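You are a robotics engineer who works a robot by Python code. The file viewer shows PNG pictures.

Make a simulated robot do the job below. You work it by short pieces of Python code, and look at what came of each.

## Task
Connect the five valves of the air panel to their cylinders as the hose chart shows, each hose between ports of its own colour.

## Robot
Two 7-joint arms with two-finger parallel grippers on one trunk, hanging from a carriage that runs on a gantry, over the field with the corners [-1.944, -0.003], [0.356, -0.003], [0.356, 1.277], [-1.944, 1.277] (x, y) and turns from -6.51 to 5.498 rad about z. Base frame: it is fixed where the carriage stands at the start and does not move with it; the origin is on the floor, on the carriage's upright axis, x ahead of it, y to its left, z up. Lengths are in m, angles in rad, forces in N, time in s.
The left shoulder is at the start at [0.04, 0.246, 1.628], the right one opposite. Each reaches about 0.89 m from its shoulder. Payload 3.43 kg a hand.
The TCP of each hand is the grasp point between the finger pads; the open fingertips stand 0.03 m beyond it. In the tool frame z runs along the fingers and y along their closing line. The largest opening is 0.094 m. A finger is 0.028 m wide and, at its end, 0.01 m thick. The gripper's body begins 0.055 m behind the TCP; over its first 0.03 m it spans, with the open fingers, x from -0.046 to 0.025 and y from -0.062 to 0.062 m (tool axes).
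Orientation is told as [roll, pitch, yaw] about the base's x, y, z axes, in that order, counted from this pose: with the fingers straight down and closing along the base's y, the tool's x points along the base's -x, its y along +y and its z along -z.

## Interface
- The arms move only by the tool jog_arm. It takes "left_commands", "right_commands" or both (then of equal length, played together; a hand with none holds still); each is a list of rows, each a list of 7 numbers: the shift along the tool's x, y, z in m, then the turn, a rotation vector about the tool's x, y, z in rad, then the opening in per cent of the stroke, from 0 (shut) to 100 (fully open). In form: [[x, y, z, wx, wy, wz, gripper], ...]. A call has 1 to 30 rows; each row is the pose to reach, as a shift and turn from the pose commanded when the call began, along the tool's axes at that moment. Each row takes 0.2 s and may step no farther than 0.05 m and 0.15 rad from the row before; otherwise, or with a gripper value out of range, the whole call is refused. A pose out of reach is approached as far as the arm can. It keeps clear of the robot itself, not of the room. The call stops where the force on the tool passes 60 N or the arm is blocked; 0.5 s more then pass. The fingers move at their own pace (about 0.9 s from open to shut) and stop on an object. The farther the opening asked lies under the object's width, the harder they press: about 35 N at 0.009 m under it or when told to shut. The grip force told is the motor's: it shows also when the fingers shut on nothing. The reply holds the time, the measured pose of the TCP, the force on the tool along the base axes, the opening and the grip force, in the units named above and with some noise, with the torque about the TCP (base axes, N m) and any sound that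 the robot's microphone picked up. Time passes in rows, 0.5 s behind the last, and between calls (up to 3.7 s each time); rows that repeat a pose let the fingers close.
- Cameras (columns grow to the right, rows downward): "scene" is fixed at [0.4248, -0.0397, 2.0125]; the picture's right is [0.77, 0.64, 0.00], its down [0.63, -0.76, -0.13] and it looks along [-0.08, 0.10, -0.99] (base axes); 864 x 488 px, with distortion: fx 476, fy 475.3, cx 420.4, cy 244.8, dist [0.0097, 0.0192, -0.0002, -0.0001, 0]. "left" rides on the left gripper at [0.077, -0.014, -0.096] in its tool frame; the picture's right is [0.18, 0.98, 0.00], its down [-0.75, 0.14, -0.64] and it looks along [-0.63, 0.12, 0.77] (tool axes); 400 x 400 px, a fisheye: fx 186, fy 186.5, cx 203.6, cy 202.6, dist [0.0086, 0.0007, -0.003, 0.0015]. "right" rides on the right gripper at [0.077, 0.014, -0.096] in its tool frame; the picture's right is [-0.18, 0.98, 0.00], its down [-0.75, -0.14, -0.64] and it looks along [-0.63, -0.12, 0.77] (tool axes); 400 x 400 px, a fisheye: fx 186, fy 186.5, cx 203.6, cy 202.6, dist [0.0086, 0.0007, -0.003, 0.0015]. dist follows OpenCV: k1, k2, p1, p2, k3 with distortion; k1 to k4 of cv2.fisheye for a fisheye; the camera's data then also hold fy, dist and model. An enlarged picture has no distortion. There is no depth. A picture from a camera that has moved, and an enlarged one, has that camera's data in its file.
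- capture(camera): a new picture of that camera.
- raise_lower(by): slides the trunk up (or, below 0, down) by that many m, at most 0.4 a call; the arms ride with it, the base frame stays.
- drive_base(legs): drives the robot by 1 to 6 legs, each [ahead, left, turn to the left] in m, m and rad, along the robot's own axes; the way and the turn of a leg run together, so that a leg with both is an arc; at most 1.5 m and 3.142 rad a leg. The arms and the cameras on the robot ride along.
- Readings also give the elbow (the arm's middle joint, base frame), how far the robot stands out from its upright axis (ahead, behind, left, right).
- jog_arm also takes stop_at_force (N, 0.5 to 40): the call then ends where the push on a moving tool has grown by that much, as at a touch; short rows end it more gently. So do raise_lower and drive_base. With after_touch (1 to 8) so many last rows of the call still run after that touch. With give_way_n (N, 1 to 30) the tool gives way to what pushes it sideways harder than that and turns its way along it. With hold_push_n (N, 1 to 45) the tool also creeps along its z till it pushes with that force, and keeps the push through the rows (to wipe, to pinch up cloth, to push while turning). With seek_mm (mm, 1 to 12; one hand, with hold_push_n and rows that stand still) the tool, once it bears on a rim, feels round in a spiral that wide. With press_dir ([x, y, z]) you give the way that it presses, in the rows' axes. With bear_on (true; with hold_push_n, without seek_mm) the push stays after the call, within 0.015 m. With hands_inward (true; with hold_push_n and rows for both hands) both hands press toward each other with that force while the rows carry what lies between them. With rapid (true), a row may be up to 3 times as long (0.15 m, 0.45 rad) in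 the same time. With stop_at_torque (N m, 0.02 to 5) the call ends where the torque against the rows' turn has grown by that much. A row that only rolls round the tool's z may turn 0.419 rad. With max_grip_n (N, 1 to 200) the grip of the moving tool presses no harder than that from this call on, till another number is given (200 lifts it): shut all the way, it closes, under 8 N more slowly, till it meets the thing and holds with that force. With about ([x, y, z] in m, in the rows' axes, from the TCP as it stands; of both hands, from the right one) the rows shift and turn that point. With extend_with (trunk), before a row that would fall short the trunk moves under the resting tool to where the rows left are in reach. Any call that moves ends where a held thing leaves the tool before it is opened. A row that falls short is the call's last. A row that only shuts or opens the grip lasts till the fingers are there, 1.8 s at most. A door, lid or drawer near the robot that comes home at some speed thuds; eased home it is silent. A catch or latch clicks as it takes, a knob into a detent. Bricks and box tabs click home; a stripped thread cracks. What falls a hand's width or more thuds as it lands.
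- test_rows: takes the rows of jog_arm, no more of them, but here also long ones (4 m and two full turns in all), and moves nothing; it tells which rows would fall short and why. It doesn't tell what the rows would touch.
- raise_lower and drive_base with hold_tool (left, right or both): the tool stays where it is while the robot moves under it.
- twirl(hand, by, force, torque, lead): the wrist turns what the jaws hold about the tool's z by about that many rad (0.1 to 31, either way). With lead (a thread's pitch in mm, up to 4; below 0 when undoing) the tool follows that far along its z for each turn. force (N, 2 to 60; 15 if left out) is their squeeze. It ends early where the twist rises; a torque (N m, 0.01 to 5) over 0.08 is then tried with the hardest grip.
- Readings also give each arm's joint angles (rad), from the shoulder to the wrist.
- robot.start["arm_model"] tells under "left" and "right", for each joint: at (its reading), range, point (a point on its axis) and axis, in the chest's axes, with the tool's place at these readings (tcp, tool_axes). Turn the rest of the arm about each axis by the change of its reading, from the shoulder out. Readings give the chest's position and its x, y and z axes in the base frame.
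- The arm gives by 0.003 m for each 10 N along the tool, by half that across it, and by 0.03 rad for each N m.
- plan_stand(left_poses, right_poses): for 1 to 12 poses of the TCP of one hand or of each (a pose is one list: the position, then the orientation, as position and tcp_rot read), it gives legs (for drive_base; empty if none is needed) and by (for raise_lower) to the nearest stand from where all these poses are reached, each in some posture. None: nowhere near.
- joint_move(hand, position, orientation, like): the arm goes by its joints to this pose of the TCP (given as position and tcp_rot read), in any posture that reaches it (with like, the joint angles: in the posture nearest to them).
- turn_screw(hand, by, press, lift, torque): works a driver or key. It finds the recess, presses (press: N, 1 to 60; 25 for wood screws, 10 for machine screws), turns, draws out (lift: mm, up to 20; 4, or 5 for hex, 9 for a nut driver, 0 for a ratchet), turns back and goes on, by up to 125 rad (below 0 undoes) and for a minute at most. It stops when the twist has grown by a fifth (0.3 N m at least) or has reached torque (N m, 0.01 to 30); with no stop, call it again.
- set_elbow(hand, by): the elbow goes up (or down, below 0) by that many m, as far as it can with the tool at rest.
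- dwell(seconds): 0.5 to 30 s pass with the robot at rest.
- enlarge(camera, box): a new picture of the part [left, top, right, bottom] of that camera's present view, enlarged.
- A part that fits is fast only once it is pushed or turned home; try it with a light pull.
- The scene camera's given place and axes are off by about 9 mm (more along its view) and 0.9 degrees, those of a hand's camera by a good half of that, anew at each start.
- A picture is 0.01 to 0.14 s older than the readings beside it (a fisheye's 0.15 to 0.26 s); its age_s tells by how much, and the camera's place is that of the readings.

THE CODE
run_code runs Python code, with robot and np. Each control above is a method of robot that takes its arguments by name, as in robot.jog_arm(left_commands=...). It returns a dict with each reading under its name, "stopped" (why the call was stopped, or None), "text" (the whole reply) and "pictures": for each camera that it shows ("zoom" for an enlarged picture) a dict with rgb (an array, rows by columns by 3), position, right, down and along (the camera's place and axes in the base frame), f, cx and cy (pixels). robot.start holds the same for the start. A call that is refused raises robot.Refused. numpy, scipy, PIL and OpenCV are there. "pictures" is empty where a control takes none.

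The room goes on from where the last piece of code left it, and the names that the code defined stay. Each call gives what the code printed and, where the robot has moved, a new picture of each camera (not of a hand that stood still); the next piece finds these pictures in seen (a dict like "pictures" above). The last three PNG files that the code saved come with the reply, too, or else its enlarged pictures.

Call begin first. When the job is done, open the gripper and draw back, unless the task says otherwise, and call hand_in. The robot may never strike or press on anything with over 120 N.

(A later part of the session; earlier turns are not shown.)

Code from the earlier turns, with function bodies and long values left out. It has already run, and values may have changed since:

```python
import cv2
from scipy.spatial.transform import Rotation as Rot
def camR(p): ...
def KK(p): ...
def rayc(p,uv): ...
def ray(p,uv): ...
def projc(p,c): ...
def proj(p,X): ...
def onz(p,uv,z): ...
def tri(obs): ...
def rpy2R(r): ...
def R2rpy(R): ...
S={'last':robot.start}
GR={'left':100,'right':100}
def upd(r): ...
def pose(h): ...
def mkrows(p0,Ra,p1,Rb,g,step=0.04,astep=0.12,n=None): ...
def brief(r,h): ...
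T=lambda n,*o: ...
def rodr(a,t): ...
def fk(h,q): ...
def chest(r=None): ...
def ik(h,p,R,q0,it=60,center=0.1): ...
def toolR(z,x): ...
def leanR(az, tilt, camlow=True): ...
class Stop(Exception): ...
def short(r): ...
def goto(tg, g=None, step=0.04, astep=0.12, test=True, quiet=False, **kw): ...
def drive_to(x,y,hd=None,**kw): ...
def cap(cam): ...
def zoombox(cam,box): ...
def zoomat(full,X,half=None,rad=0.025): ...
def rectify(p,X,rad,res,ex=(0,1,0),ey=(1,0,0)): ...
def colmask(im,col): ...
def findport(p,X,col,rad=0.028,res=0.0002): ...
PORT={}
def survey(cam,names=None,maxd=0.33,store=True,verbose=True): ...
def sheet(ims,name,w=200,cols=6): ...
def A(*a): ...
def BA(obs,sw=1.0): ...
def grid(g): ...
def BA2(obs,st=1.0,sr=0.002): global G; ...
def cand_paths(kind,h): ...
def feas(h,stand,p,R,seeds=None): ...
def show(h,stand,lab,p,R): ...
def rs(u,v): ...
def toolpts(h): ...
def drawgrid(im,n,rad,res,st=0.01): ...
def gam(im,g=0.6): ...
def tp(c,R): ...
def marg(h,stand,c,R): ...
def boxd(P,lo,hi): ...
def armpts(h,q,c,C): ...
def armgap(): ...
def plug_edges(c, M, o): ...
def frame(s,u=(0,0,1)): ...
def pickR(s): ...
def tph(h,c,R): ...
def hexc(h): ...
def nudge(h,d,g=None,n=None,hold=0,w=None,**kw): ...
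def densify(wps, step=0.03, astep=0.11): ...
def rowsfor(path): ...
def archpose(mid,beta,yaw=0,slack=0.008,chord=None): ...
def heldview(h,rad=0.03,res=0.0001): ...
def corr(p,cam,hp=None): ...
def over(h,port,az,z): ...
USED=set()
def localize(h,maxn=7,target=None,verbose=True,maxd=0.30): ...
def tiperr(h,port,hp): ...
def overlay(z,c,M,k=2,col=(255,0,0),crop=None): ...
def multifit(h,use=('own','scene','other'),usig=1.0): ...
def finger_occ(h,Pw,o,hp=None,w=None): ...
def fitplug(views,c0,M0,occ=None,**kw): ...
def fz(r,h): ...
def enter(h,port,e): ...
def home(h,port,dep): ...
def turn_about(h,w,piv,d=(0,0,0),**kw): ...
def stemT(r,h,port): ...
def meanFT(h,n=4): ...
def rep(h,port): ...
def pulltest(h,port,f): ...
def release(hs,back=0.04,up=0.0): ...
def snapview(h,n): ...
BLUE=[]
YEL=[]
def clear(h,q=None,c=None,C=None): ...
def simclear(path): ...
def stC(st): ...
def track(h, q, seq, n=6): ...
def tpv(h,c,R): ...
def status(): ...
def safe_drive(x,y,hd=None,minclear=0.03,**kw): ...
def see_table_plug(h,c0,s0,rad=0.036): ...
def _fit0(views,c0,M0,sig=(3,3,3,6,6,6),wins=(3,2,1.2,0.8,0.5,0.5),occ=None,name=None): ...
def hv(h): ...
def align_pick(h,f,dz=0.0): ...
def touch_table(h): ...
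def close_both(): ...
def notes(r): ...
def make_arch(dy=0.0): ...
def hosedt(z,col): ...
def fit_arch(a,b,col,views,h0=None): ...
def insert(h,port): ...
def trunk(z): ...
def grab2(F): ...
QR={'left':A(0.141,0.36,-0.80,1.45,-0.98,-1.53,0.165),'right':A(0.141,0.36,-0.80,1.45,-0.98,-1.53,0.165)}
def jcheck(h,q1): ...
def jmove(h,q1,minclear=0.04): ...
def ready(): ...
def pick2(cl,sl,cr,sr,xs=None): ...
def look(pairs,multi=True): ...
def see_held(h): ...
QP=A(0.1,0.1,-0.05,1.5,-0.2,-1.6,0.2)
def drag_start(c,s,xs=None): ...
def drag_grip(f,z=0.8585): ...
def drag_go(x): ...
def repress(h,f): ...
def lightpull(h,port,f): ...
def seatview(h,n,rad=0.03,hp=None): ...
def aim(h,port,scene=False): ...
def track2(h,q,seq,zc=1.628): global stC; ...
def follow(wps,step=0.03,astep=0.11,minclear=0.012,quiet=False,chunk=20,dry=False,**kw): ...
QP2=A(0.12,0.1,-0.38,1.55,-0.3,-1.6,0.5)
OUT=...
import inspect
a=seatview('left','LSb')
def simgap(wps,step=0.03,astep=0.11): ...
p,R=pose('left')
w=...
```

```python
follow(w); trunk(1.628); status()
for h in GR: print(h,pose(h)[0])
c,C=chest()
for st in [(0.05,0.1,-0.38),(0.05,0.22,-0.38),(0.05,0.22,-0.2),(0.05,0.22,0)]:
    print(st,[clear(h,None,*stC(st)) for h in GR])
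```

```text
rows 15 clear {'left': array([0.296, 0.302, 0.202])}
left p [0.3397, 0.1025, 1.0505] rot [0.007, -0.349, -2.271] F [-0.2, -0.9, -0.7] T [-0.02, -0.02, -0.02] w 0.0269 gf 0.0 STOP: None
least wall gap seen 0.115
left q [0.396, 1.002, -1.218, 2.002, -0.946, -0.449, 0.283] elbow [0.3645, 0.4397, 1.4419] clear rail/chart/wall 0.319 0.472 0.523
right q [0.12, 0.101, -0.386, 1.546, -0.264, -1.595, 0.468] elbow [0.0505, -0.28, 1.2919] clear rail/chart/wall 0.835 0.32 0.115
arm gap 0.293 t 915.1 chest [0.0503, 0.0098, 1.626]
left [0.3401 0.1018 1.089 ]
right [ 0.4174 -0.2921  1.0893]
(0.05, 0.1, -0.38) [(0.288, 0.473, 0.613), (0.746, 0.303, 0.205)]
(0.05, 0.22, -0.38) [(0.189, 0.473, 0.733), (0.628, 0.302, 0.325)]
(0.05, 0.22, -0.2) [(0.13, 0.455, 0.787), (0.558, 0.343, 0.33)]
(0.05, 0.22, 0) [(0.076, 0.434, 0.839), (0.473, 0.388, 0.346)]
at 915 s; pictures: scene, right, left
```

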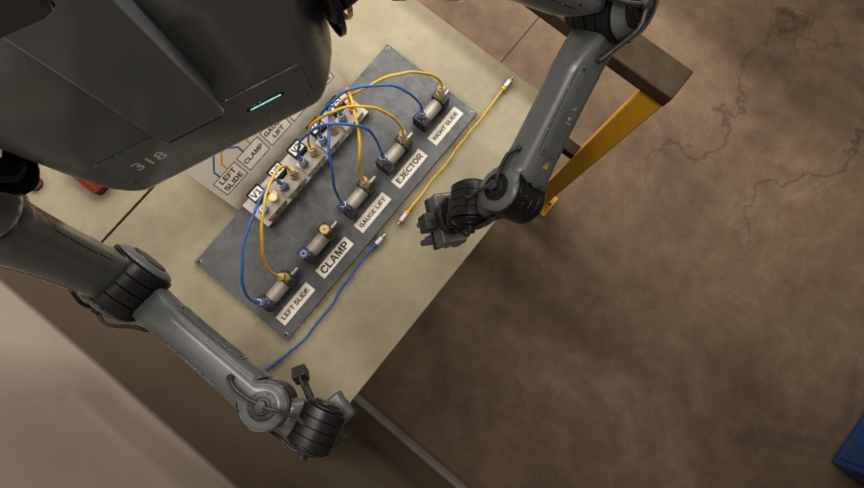

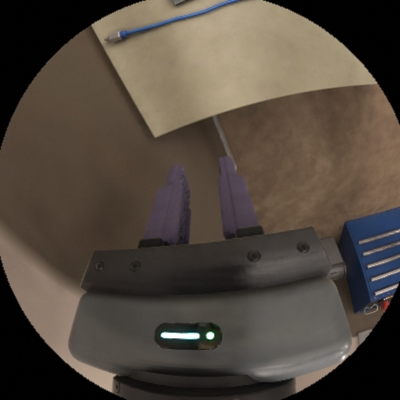

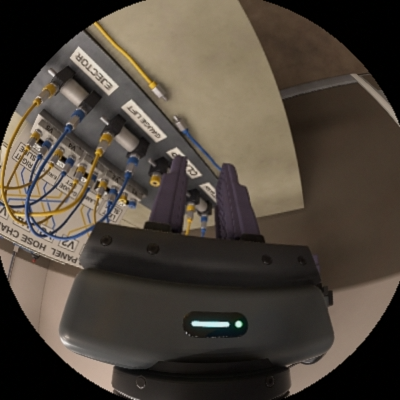

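```python
z=zoomat(cap('scene'),A(0.24,0.34,0.858),rad=0.27)
im,k=rectify(z,A(0.24,0.34,0.855),0.27,0.0006,ex=A(0,1,0),ey=A(1,0,0))
from PIL import Image
Image.fromarray(gam(im)).save('s.png')
```

```text
at 915 s; pictures: s.png
```

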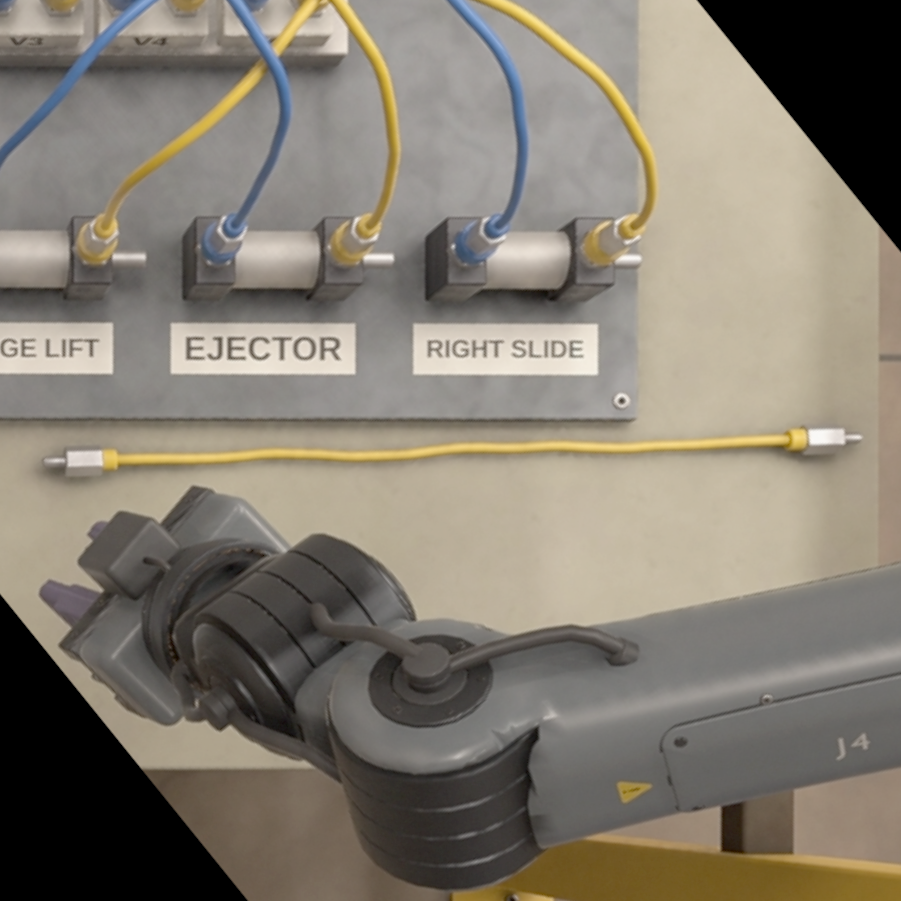

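```python
CONN=[('V4y','RSy'),('V5b','GLb'),('V5y','GLy'),('V4b','RSb'),('V3y','EJy'),('V3b','EJb'),('V2y','LSy'),('V2b','LSb')]
def hosepts():
    out=[]
    for a,b in CONN:
        pa,pb=PORT[a],PORT[b]; t=np.linspace(0,np.pi,40); d=(pb-pa)*A(1,1,0); L=np.linalg.norm(d)
        H=np.interp(L,[0.14,0.2,0.26],[0.175,0.158,0.135])
        P=(pa+pb)/2*A(1,1,0)+(-np.cos(t)*(1+0.1*np.sin(t)))[:,None]*d/2+A(0,0,1)*(0.955+H*np.sin(t).clip(0)**0.75)[:,None]
        out.append(P); out.append(np.array([p_+A(0,0,z_) for p_ in (pa,pb) for z_ in (0,0.012,0.024)]))
    return np.vstack(out)
def hoseclear(h,q=None,c=None,C=None):
    if q is None: q=S['last'][h+'_joint angles']
    if c is None: c,C=chest()
    P,r=armpts(h,q,c,C); H=hosepts(); D=np.linalg.norm(P[:,None]-H[None],axis=2)-r[:,None]-0.004
    i,j=np.unravel_index(D.argmin(),D.shape); return round(float(D.min()),3),int(i),H[j].round(3).tolist()
safe_drive(0.06,0.22,0.0); status()
for h in GR: jcheck(h,QR[h])
```

```text
drive [0.0607, 0.2191, 1.626] [0.0592, 0.2186, -0.006] None []
left q [0.396, 1.002, -1.218, 2.002, -0.946, -0.447, 0.283] elbow [0.1962, 0.7325, 1.4386] clear rail/chart/wall 0.078 0.441 0.837
right q [0.12, 0.099, -0.386, 1.546, -0.264, -1.595, 0.468] elbow [0.1679, -0.051, 1.2907] clear rail/chart/wall 0.476 0.394 0.346
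arm gap 0.293 t 919.0 chest [0.0607, 0.2192, 1.626]
left clear [0.078 0.436 0.729] gap 0.169 tcp min [0.296  0.4037 0.9965] max [0.3887 0.4108 1.0886] end [0.3738 0.4041 0.9965]
right clear [0.446 0.394 0.269] gap 0.224 tcp min [0.3717 0.0306 0.9965] max [0.5116 0.0774 1.0896] end [0.3717 0.0306 0.9965]
at 919 s; pictures: scene, right, left
```

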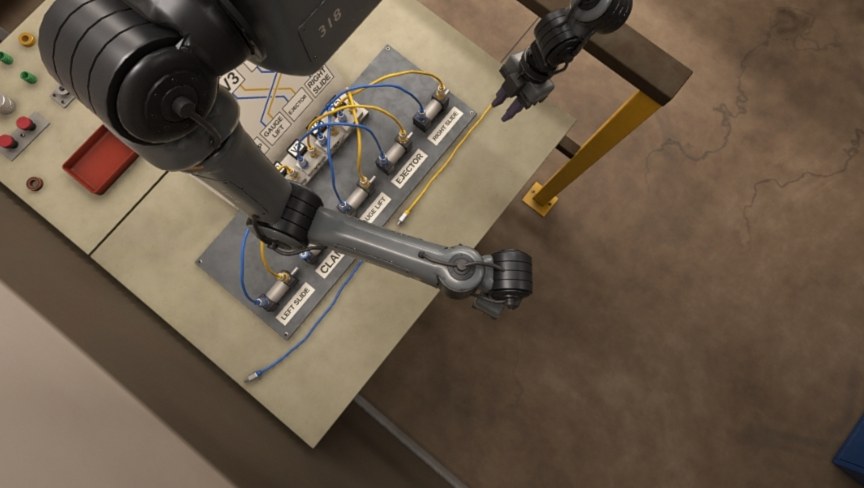

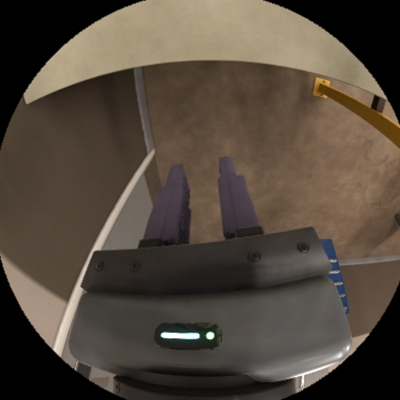

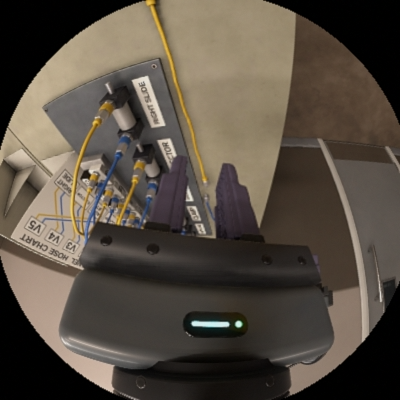

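```python
ready(); status()
cl=A(0.2346,0.563,0.858); sl=A(-0.03,1,0); cr=A(0.2475,0.121,0.858); sr=A(0.028,-1,0)
def simpose(st,zc,d,q0=None,n=10):
    c,C=stC(st); c=A(c[0],c[1],zc); res={}
    for h in d:
        q=np.array(q0[h] if q0 else S['last'][h+'_joint angles']); p0,R0,_,_=fk(h,q); p1=C.T@(d[h][0]-c); R1=C.T@d[h][1]; rv=Rot.from_matrix(R1@R0.T).as_rotvec(); hc=9;cm=[9,9,9]
        for t in np.linspace(0,1,n+1)[1:]:
            q,e,m=ik(h,p0+(p1-p0)*t,Rot.from_rotvec(rv*t).as_matrix()@R0,q,it=20); hc=min(hc,hoseclear(h,q,c,C)[0]); cm=np.minimum(cm,clear(h,q,c,C))
        print('  ',h,'err',round(e,4),'margin',round(m,2),'q',q.round(2),'clear',cm,'hose',hc,hoseclear(h,q,c,C)); res[h]=q
    return res
for xs in (-0.04,-0.01,0.02):
    print(xs); simpose((xs,0.342,0),1.61,{'left':tph('left',cl,pickR(sl)),'right':tph('right',cr,pickR(sr))})
```

```text
left clear [0.078 0.436 0.729] gap 0.169 tcp min [0.296  0.4037 0.9965] max [0.3887 0.4108 1.0886] end [0.3738 0.4041 0.9965]
[] None [0.141, 0.367, -0.808, 1.457, -0.974, -1.525, 0.164]
right clear [0.445 0.393 0.269] gap 0.106 tcp min [0.3717 0.0307 0.9961] max [0.5116 0.0776 1.09  ] end [0.3717 0.0307 0.9961]
[] None [0.134, 0.37, -0.81, 1.459, -0.93, -1.524, 0.124]
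left q [0.145, 0.368, -0.815, 1.454, -0.97, -1.52, 0.166] elbow [0.1698, 0.5642, 1.3125] clear rail/chart/wall 0.139 0.436 0.729
right q [0.134, 0.37, -0.81, 1.459, -0.93, -1.524, 0.124] elbow [0.1647, -0.1265, 1.3075] clear rail/chart/wall 0.456 0.399 0.266
arm gap 0.115 t 922.6 chest [0.0615, 0.219, 1.6267]
-0.04
   left err 0.0 margin 0.49 q [ 0.35  0.09 -1.29  0.71 -0.66 -1.45  0.22] clear [0.016 0.294 0.809] hose 0.048 (0.048, 25, [0.132, 0.408, 1.001])
   right err 0.0 margin 0.49 q [ 0.37  0.09 -1.33  0.71 -0.62 -1.44  0.15] clear [0.28  0.268 0.391] hose 0.052 (0.052, 25, [0.133, 0.264, 0.993])
-0.01
   left err 0.0 margin 0.52 q [ 0.3   0.13 -1.29  0.79 -0.71 -1.49  0.29] clear [0.016 0.294 0.809] hose 0.048 (0.048, 25, [0.132, 0.408, 1.001])
   right err 0.0 margin 0.53 q [ 0.32  0.13 -1.33  0.8  -0.66 -1.48  0.23] clear [0.28  0.268 0.39 ] hose 0.052 (0.052, 25, [0.133, 0.264, 0.993])
0.02
   left err 0.0 margin 0.47 q [ 0.25  0.17 -1.29  0.88 -0.69 -1.54  0.31] clear [0.016 0.294 0.809] hose 0.048 (0.048, 25, [0.132, 0.408, 1.001])
   right err 0.0 margin 0.49 q [ 0.27  0.17 -1.34  0.88 -0.68 -1.52  0.28] clear [0.28  0.268 0.389] hose 0.052 (0.052, 25, [0.133, 0.264, 0.993])
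at 923 s; pictures: scene, right, left
```

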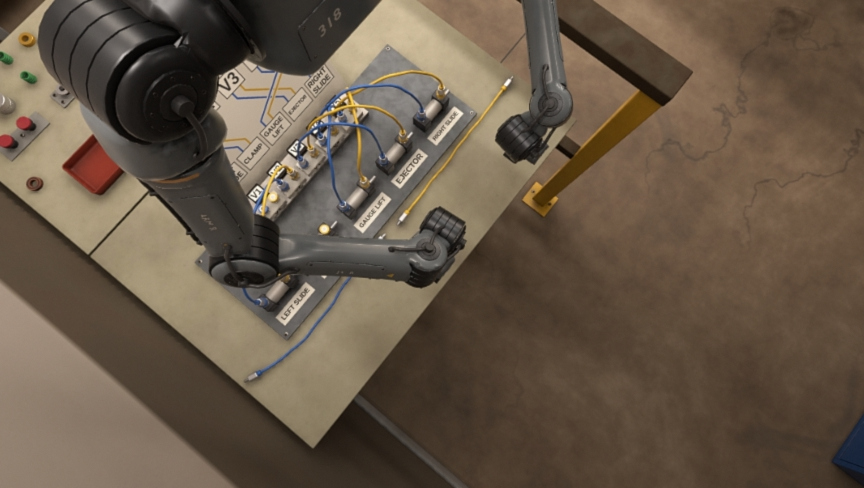

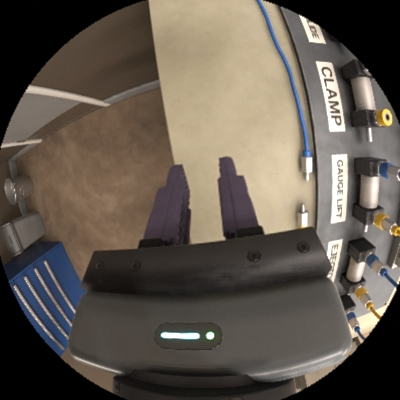

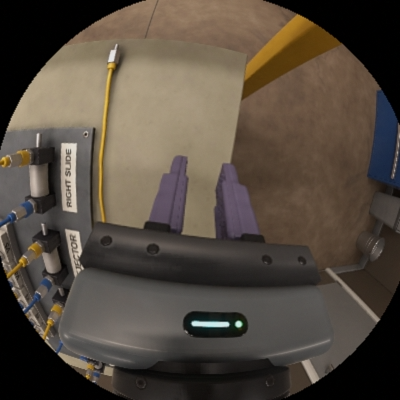

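```python
F=pick2(cl,sl,cr,sr,xs=0.0); status(); print([hoseclear(h) for h in GR])
```

```text
drive [0.0006, 0.3391, 1.6275] [0.0038, 0.3381, -0.012] None []
rows 2 clear {'left': array([0.045, 0.302, 0.808]), 'right': array([0.28 , 0.275, 0.445])}
left p [0.2352, 0.5453, 0.903] rot [0.002, 0.784, -1.536] F [0.1, -0.1, 0.5] T [0.03, -0.02, 0.01] w 0.0269 gf 0.0 STOP: None
right p [0.2467, 0.1418, 0.9053] rot [-0.008, 0.784, 1.595] F [-0.5, -0.3, -1.0] T [0.0, 0.0, 0.04] w 0.0267 gf 0.0 STOP: None
least wall gap seen 0.449
left [0.233  0.5625 0.8579] [-0.028   0.9996  0.0007] 0.71
right [0.2475 0.1193 0.8579] [ 0.0361 -0.9993  0.0016] 0.72
left q [0.225, 0.216, -1.185, 1.0, -0.728, -1.62, 0.276] elbow [0.1292, 0.6321, 1.2825] clear rail/chart/wall 0.044 0.301 0.81
right q [0.264, 0.204, -1.253, 0.99, -0.688, -1.607, 0.216] elbow [0.1345, 0.054, 1.2876] clear rail/chart/wall 0.279 0.275 0.449
arm gap 0.025 t 928.8 chest [-0.0006, 0.3403, 1.6088]
[(0.049, 25, [0.131, 0.407, 1.012]), (0.052, 26, [0.132, 0.264, 1.007])]
at 929 s; pictures: scene, right, left, s.png
```

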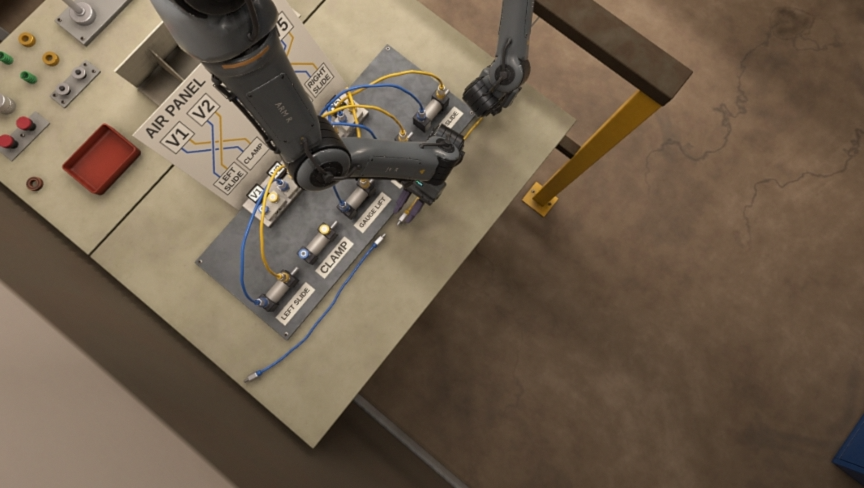

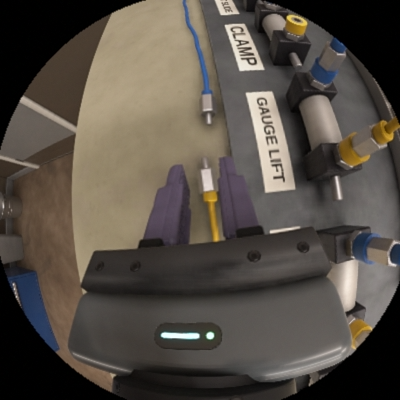

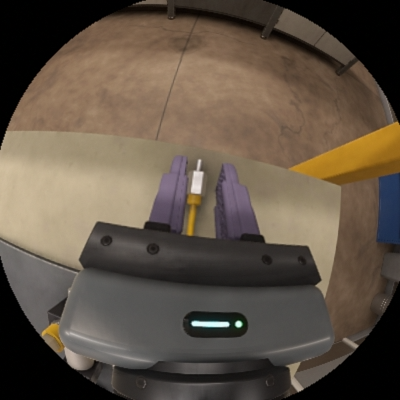

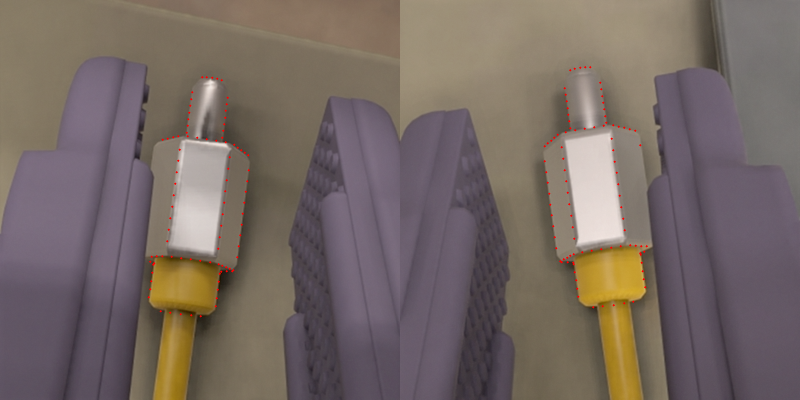

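```python
r=nudge('right',[0,0,0],g=25,n=3); brief(r,'right')
z=zoomat(cap('right'),A(0.24,0.10,0.855),rad=0.06)
im,k=rectify(z,A(0.24,0.10,0.855),0.04,0.0001,ex=A(-1,0,0),ey=A(0,1,0))
im=gam(im).copy()
for x in (0.22,0.225,0.23):
    u=int(400+(0.24-x)/0.0001); cv2.line(im,(u,0),(u,800),(255,0,0),1)
Image.fromarray(im).save('s.png')
```

```text
right p [0.2465, 0.1413, 0.9053] rot [-0.003, 0.784, 1.594] F [0.8, -0.6, 0.2] T [-0.04, 0.01, -0.03] w 0.0239 gf 0.0 STOP: None
at 930 s; pictures: scene, right, s.png
```

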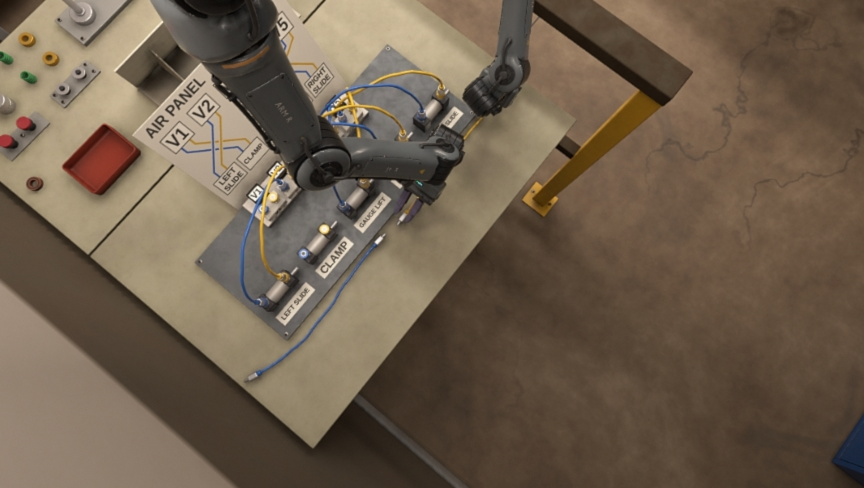

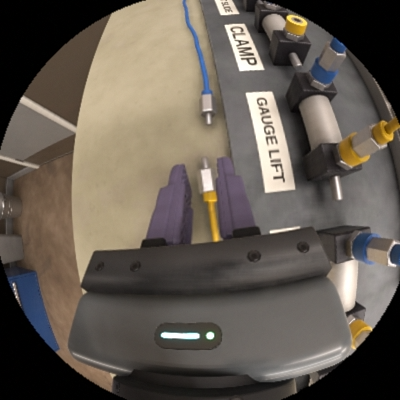

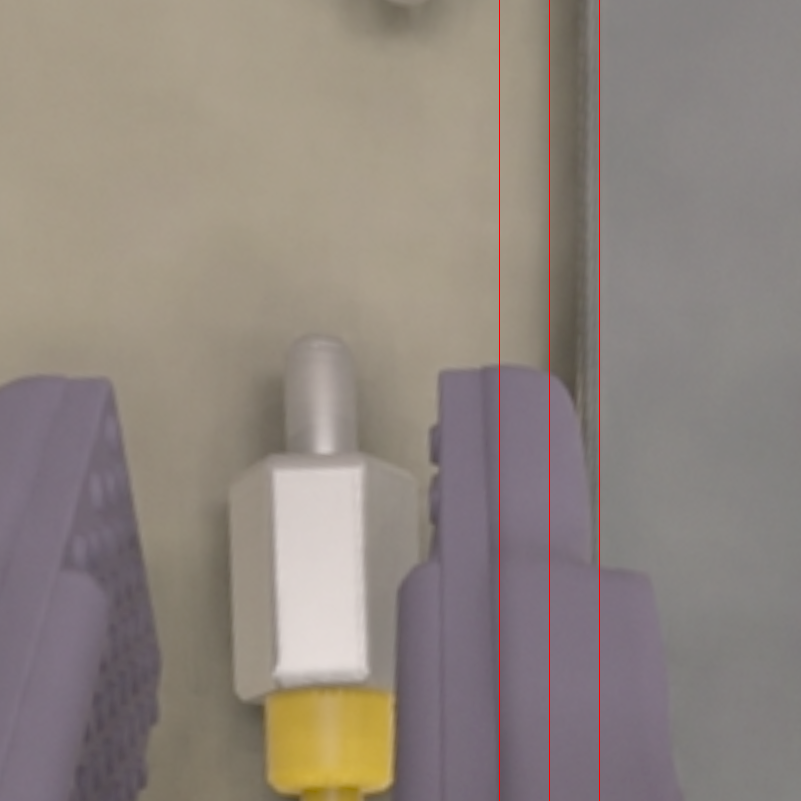

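```python
grab2(F)
```

```text
left [  0.4   0.5 -14.5] 0.73
['stopped in row 9 (left hand): the force on the tool changed ']
left touch z 0.8576 F [0.4, 0.1, 0.5] True
right [ -0.2   1.1 -13.1] 0.66
['stopped in row 10 (right hand): the force on the tool change']
right touch z 0.8572 F [0.3, -0.2, 1.0] True
[(0.0167, 35.5), (0.0168, 35.1)] []
left q [0.267, 0.155, -1.276, 0.85, -0.656, -1.52, 0.258] elbow [0.1424, 0.608, 1.2855] clear rail/chart/wall 0.047 0.291 0.807
right q [0.3, 0.147, -1.34, 0.84, -0.618, -1.501, 0.199] elbow [0.1456, 0.0747, 1.2861] clear rail/chart/wall 0.281 0.266 0.468
arm gap 0.023 t 941.9 chest [-0.0006, 0.3403, 1.6088]
left held: d(s,u,y) [ 1.2  0.7 -0.2] tilt [0.  0.8] roll -4.4 q 0.73 w 0.0167
right held: d(s,u,y) [ 1.   0.7 -0. ] tilt [-0.  -0.1] roll 4.1 q 0.74 w 0.0168
at 942 s; pictures: scene, right, left, s.png
```

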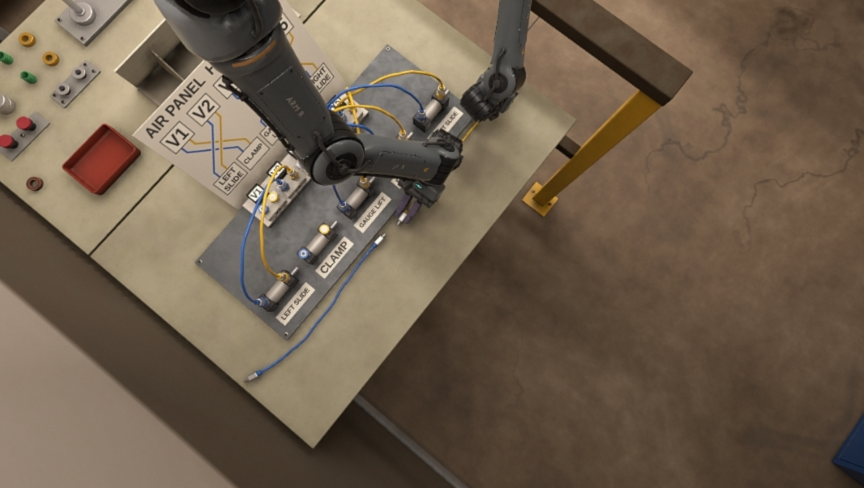

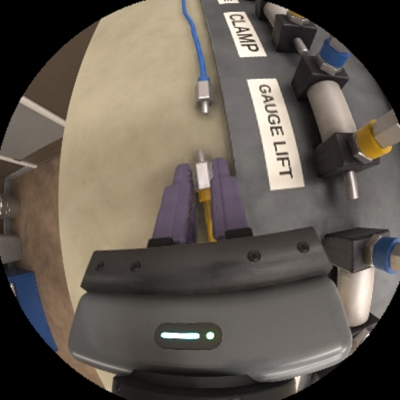

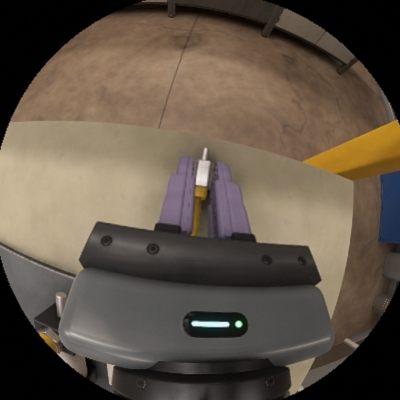

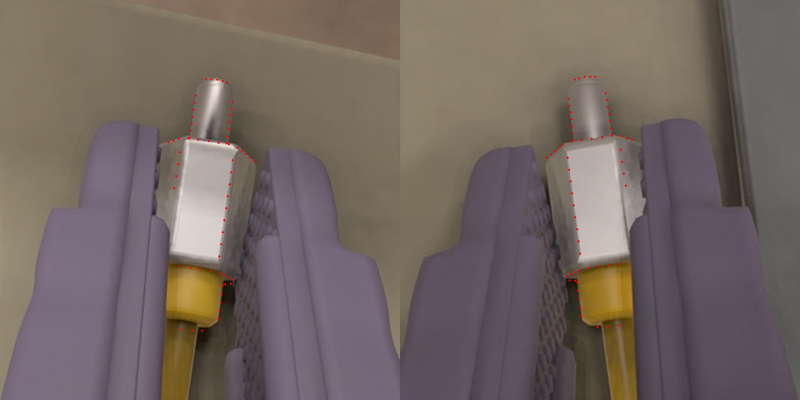

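```python
def arch_wps(dy=0.0,dx=0.0):
    mid=(hexc('left')+hexc('right'))/2; d=hexc('left')-hexc('right'); yaw=np.degrees(np.arctan2(-d[0],d[1]))
    ch0=np.linalg.norm(d)
    w=[{h:(pose(h)[0]+A(0,-sg*0.001,0.02),pose(h)[1]) for h,sg in(('left',1),('right',-1))}]
    for b,k,z,sl in((15,0.28,0.06,0.003),(30,0.55,0.08,0.005),(45,0.73,0.11,0.008),(60,0.87,0.13,0.008),(75,0.95,0.15,0.008),(90,1,0.16,0.008)):
        w.append(archpose(mid+A(dx*k,dy*k,z),b,yaw=yaw*(1-b/90),slack=sl+0.443-ch0))
    return w
def simhose(wps,step=0.03,astep=0.11):
    path=densify(wps,step,astep); c,C=chest(); q={h:np.array(S['last'][h+'_joint angles']) for h in GR}; g={h:[] for h in path[0]}
    for d in path:
        for h in d:
            q[h],e,_=ik(h,C.T@(d[h][0]-c),C.T@d[h][1],q[h],it=12); g[h].append(hoseclear(h,q[h],c,C))
    return {h:min(v) for h,v in g.items()}
w=arch_wps(-0.11,0.045); print(simhose(w), min(simgap(w))); follow(w,dry=True)
follow(w,step=0.02,astep=0.08,chunk=30); trunk(1.628); status(); print(hexc('left'),hexc('right'))
```

```text
{'left': (0.049, 26, [0.132, 0.408, 1.001]), 'right': (0.051, 26, [0.132, 0.264, 1.007])} 0.021
rows 19 clear {'left': array([0.044, 0.3  , 0.806]), 'right': array([0.28 , 0.272, 0.221])}
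every row is in reach
rows 26 clear {'left': array([0.044, 0.296, 0.806]), 'right': array([0.28 , 0.269, 0.218])}
left p [0.2831, 0.3763, 1.0367] rot [-0.001, -0.783, -1.567] F [0.8, -0.1, -0.2] T [0.06, -0.02, 0.01] w 0.0167 gf 35.1 STOP: None
right p [0.2843, 0.0825, 1.0365] rot [0.0, -0.787, 1.572] F [0.2, -0.1, 0.2] T [0.01, 0.04, -0.01] w 0.0168 gf 34.8 STOP: None
least wall gap seen 0.248
left q [-0.11, 0.379, -0.461, 1.632, -1.042, -0.436, -0.049] elbow [0.0352, 0.6973, 1.3064] clear rail/chart/wall 0.064 0.394 0.833
right q [-0.098, 0.836, -0.431, 1.534, -1.077, 0.07, -0.101] elbow [0.045, -0.1516, 1.3862] clear rail/chart/wall 0.529 0.35 0.246
arm gap 0.297 t 948.3 chest [-0.0002, 0.3402, 1.6261]
[0.284  0.3538 1.0366] [0.2862 0.1065 1.0343]
at 948 s; pictures: scene, right, left
```

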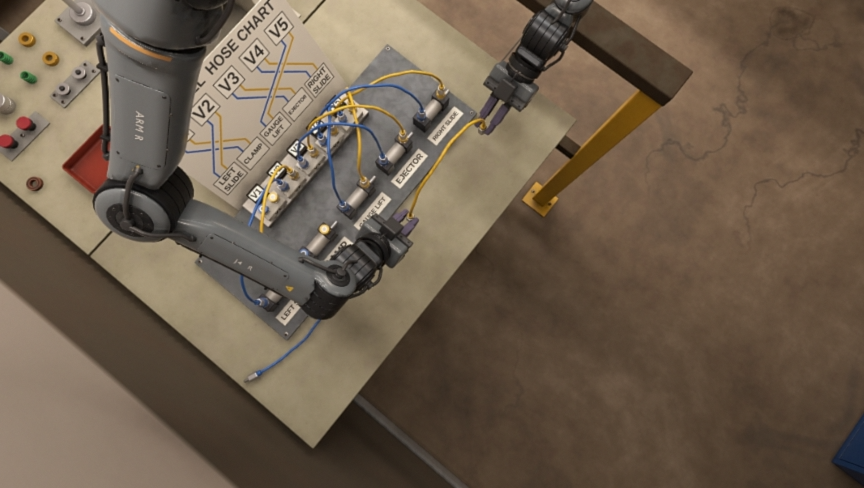

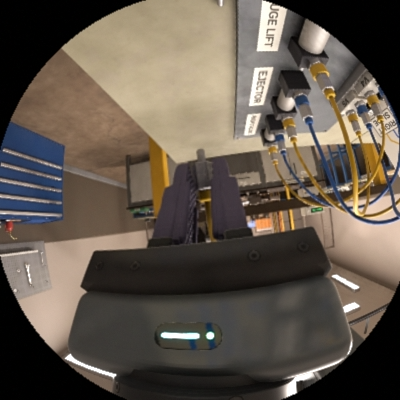

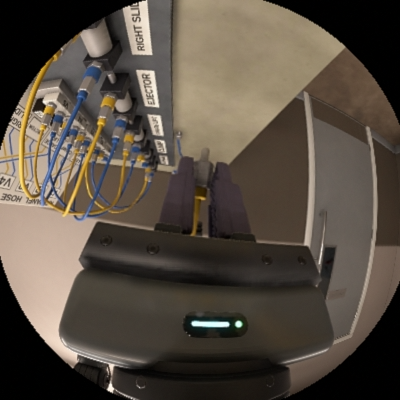

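```python
safe_drive(0.0,0.22,0.0); status(); print(hexc('left'),hexc('right'))
def ovl(z,P,col=(255,0,0),k=2):
    im=cv2.resize(np.ascontiguousarray(gam(z['rgb'])),None,fx=k,fy=k,interpolation=cv2.INTER_CUBIC); uv=proj(z,P)
    for u in uv:
        if np.isfinite(u).all(): cv2.circle(im,(int((u[0]+0.5)*k),int((u[1]+0.5)*k)),2,col,-1)
    return im
H=hosepts()
z=zoomat(cap('scene'),A(0.06,-0.08,1.0),rad=0.17); Image.fromarray(ovl(z,H,k=1)).save('a.png')
z=cap('left'); Image.fromarray(ovl(z,H,k=2)).save('b.png')
```

```text
drive [0.0006, 0.2238, 1.6258] [0.0027, 0.2236, -0.007] None []
left q [-0.11, 0.379, -0.461, 1.632, -1.042, -0.436, -0.049] elbow [0.0359, 0.5816, 1.3067] clear rail/chart/wall 0.125 0.375 0.716
right q [-0.098, 0.836, -0.429, 1.534, -1.077, 0.068, -0.101] elbow [0.0422, -0.2664, 1.388] clear rail/chart/wall 0.647 0.363 0.129
arm gap 0.298 t 950.8 chest [0.0006, 0.2235, 1.6258]
[0.2844 0.2369 1.0355] [ 0.2864 -0.0109  1.0348]
at 951 s; pictures: scene, right, left, a.png, b.png
```

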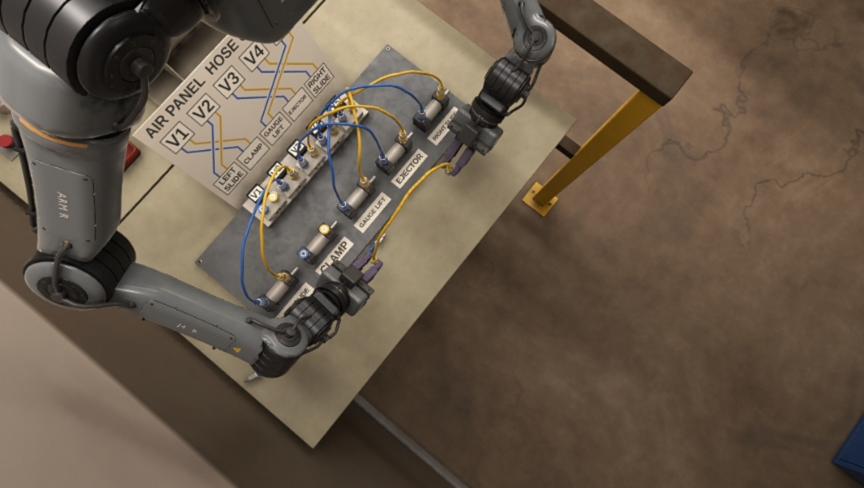

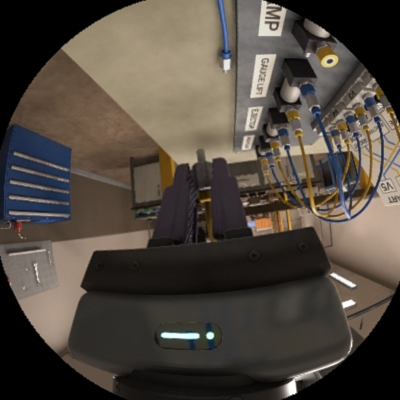

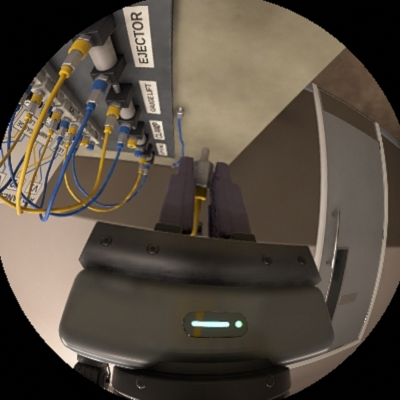

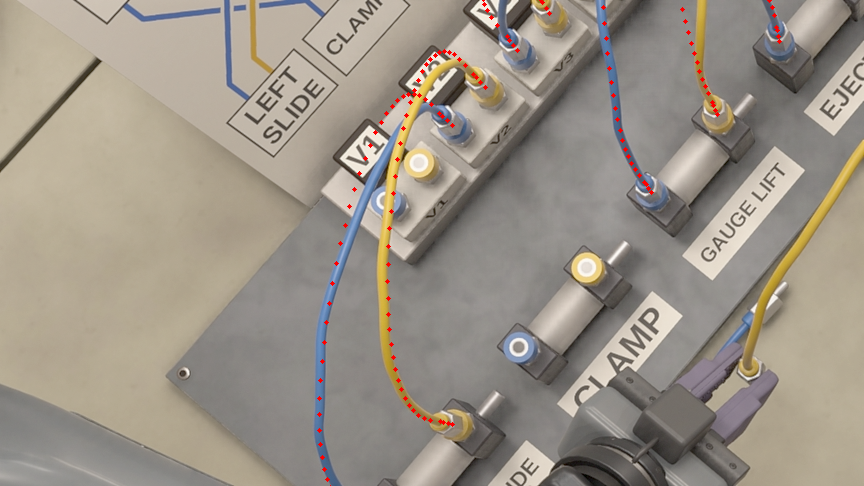

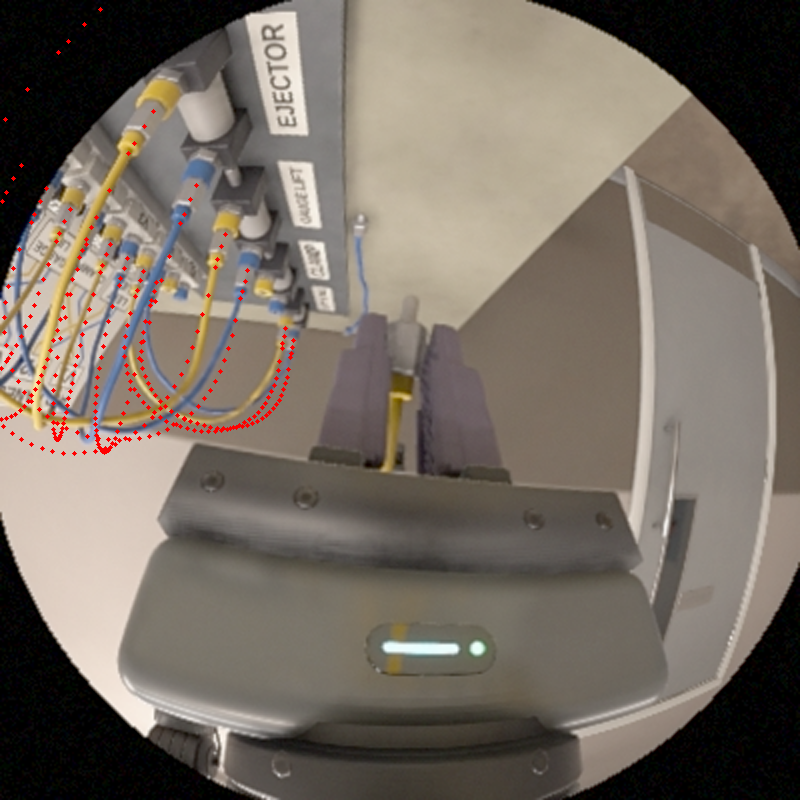

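```python
w=[{'left':over('left',(0.29,0.2),80,1.11),'right':over('right',(0.27,-0.04),-95,1.135)}]
follow(w,dry=True); follow(w); status()
r=upd(robot.set_elbow(hand='right',by=-0.03)); status()
safe_drive(-0.06,0.22,0.0); status(); print(hexc('left'),hexc('right'),[hoseclear(h) for h in GR])
w=[{'left':over('left',(0.23,0.12),65,1.11),'right':over('right',(0.10,-0.06),-100,1.135)},
   {'left':over('left',(0.22,0.05),55,1.11),'right':over('right',(-0.02,-0.06),-100,1.13)},
   {'left':over('left',(0.215,0.04),55,1.05),'right':over('right',(-0.027,-0.055),-100,1.03)},
   {'left':over('left',(0.21,0.04),55,1.03),'right':over('right',(-0.02,-0.048),-100,0.985)}]
print(simhose(w),min(simgap(w))); follow(w,dry=True)
```

```text
rows 4 clear {'left': array([0.137, 0.396, 0.679]), 'right': array([0.654, 0.379, 0.059])}
every row is in reach
rows 4 clear {'left': array([0.137, 0.396, 0.679]), 'right': array([0.654, 0.379, 0.059])}
left p [0.294, 0.2231, 1.1294] rot [-0.004, -0.786, -1.743] F [0.3, -0.7, 0.2] T [-0.01, -0.04, 0.01] w 0.0167 gf 35.3 STOP: None
right p [0.268, -0.0633, 1.1542] rot [-0.002, -0.788, 1.489] F [-0.4, -0.8, -0.2] T [0.0, 0.01, -0.02] w 0.0168 gf 35.2 STOP: None
least wall gap seen 0.078
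left q [0.084, 0.375, -0.569, 1.747, -1.272, -0.459, 0.202] elbow [0.0956, 0.5759, 1.3106] clear rail/chart/wall 0.15 0.415 0.678
right q [-0.405, 1.063, -0.133, 1.913, -1.016, 0.147, 0.169] elbow [-0.001, -0.3188, 1.4606] clear rail/chart/wall 0.683 0.4 0.078
arm gap 0.29 t 952.0 chest [0.0005, 0.2236, 1.6257]
left q [0.084, 0.375, -0.567, 1.747, -1.271, -0.461, 0.202] elbow [0.0962, 0.5775, 1.307] clear rail/chart/wall 0.151 0.415 0.679
right q [-0.415, 0.923, 0.0, 1.887, -1.185, 0.075, 0.108] elbow [-0.0186, -0.2921, 1.4269] clear rail/chart/wall 0.683 0.359 0.103
arm gap 0.291 t 952.7 chest [0.0005, 0.2237, 1.6262]
drive [-0.0601, 0.2207, 1.6251] [-0.0567, 0.218, -0.008] None []
left q [0.082, 0.375, -0.567, 1.747, -1.271, -0.461, 0.202] elbow [0.0354, 0.5734, 1.3091] clear rail/chart/wall 0.15 0.371 0.676
right q [-0.415, 0.925, -0.002, 1.888, -1.183, 0.075, 0.108] elbow [-0.0784, -0.2969, 1.4266] clear rail/chart/wall 0.685 0.328 0.099
arm gap 0.291 t 955.1 chest [-0.0604, 0.2207, 1.6252]
[0.2286 0.1961 1.1102] [ 0.2103 -0.0423  1.1339] [(0.115, 31, [0.114, 0.243, 1.073]), (0.094, 32, [0.104, -0.2, 1.072])]
{'left': (0.083, 31, [0.124, 0.126, 1.055]), 'right': (0.025, 31, [0.032, -0.081, 1.083])} 0.265
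rows 15 clear {'left': array([0.164, 0.356, 0.506]), 'right': array([0.682, 0.086, 0.079])}
every row is in reach
at 955 s; pictures: scene, right, left
```

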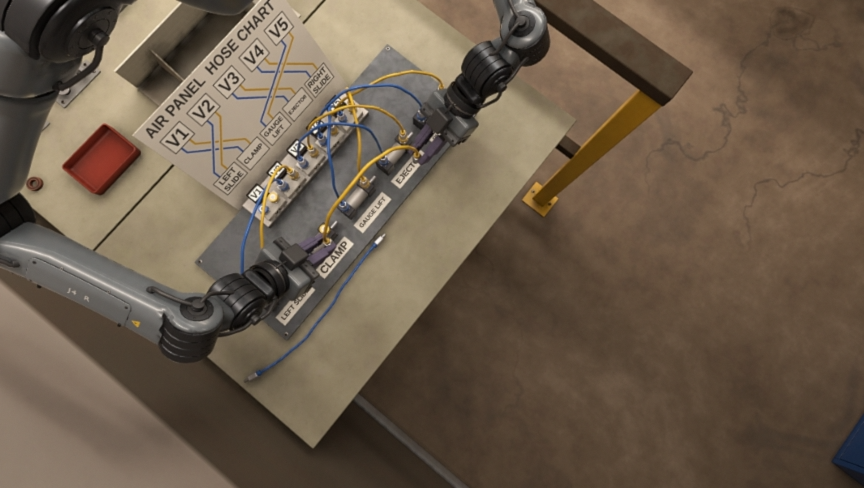

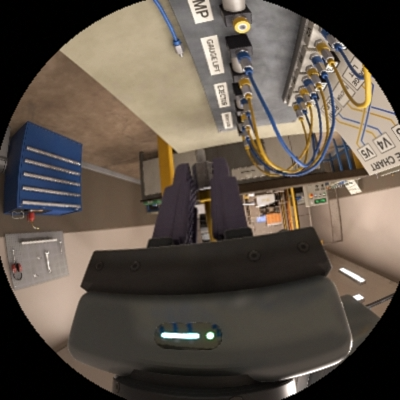

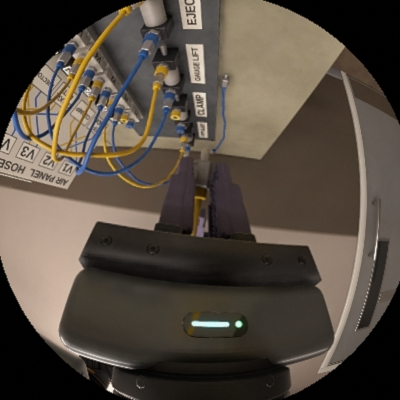

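```python
w=[{'left':over('left',(0.23,0.12),65,1.11),'right':over('right',(0.10,-0.06),-102,1.135)},
   {'left':over('left',(0.22,0.05),55,1.11),'right':over('right',(-0.02,-0.06),-108,1.13)},
   {'left':over('left',(0.215,0.04),55,1.05),'right':over('right',(-0.027,-0.055),-108,1.03)},
   {'left':over('left',(0.21,0.04),55,1.03),'right':over('right',(-0.02,-0.048),-108,0.985)}]
print(simhose(w),min(simgap(w))); follow(w,dry=True)
follow(w[:2],step=0.02,chunk=8); status()
```

```text
{'left': (0.083, 31, [0.124, 0.126, 1.055]), 'right': (0.032, 31, [0.026, -0.071, 1.08])} 0.268
rows 15 clear {'left': array([0.164, 0.356, 0.506]), 'right': array([0.679, 0.07 , 0.081])}
every row is in reach
rows 13 clear {'left': array([0.163, 0.396, 0.516]), 'right': array([0.689, 0.159, 0.074])}
left p [0.2322, 0.0687, 1.1284] rot [0.0, -0.782, -2.176] F [-0.2, 0.1, -0.4] T [-0.01, 0.0, 0.01] w 0.0167 gf 35.0 STOP: None
right p [-0.0279, -0.0831, 1.151] rot [0.006, -0.789, 1.25] F [-0.6, -0.5, -0.5] T [0.01, 0.04, 0.03] w 0.0168 gf 35.1 STOP: None
least wall gap seen 0.138
left q [0.567, 0.052, -1.068, 1.246, -1.269, -0.283, 0.127] elbow [0.1767, 0.4577, 1.3453] clear rail/chart/wall 0.232 0.413 0.516
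right q [-1.166, 0.304, 0.637, 2.065, -1.342, 0.021, -0.361] elbow [-0.3052, -0.1462, 1.4785] clear rail/chart/wall 0.699 0.158 0.138
arm gap 0.291 t 959.3 chest [-0.0597, 0.2208, 1.6263]
at 959 s; pictures: scene, right, left
```

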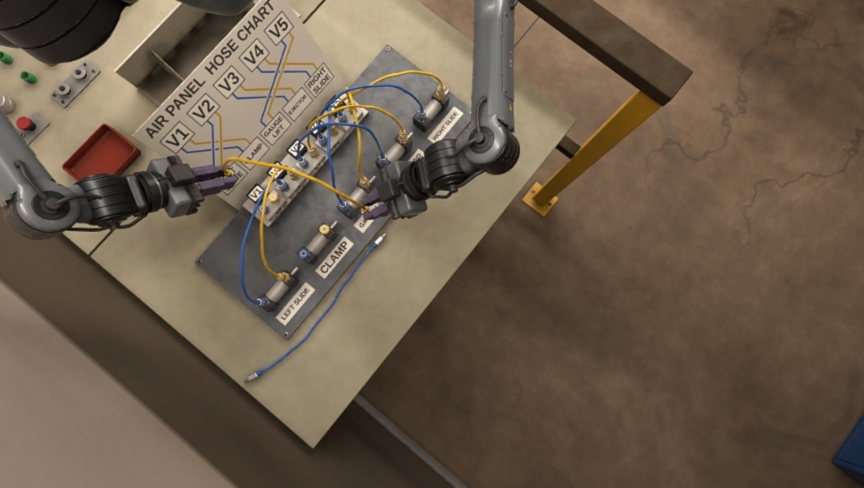

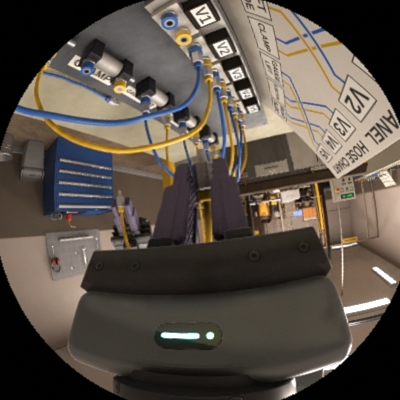

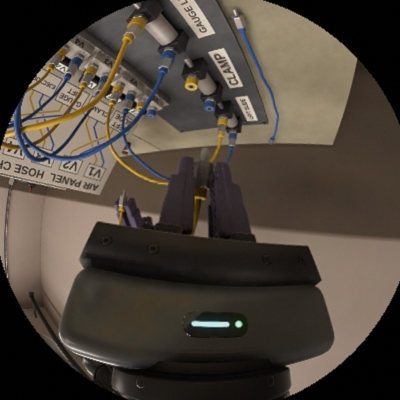

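```python
follow(w[2:],step=0.012,chunk=30,stop_at_force=6); status(); print(hexc('right'),hexc('left'))
upd(robot.dwell(seconds=0.5))
look([('right','V1y')],multi=True)
```

```text
rows 13 clear {'left': array([0.239, 0.356, 0.506]), 'right': array([0.679, 0.07 , 0.137])}
left p [0.2234, 0.0586, 1.0517] rot [-0.001, -0.782, -2.184] F [-0.7, 0.5, -0.8] T [0.0, 0.0, 0.03] w 0.0167 gf 35.5 STOP: None
right p [-0.0275, -0.0722, 1.0041] rot [-0.006, -0.786, 1.256] F [0.1, -0.4, -0.2] T [0.0, 0.03, 0.0] w 0.0168 gf 35.2 STOP: None
least wall gap seen 0.149
left q [0.552, -0.042, -1.159, 0.925, -1.112, -0.197, -0.112] elbow [0.1668, 0.421, 1.3478] clear rail/chart/wall 0.25 0.358 0.506
right q [-0.885, 0.346, 0.333, 1.525, -1.147, -0.016, -0.675] elbow [-0.25, -0.1495, 1.4053] clear rail/chart/wall 0.679 0.069 0.149
arm gap 0.272 t 965.6 chest [-0.0593, 0.2211, 1.6272]
[-0.0194 -0.0498  0.9843] [0.2102 0.0389 1.0318]
right loc ['V1y', 'V1b', 'CLb', 'CLy'] corr mm/mrad [-0.6  0.6 -1.1  0.6  1.2  2. ] sd [0.14 0.31 0.23] res [0.03 0.02 0.02 0.03]
right held: d(s,u,y) [1.  0.7 0.1] tilt [ 0.1 -0. ] roll -1.1 q 0.79 w 0.0168
right V1y tip-port mm [-7.52 -5.97 34.5 ] along lean/lat 8.03 5.12 axis [ 0.004 -0.003 -1.   ]
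right ('own', 'scene') d(s,u,y) [1.07 0.45 0.01] tilt [0.8 0. ] tip u 0.77 q 0.63
at 966 s; pictures: scene, right, left, s.png
```

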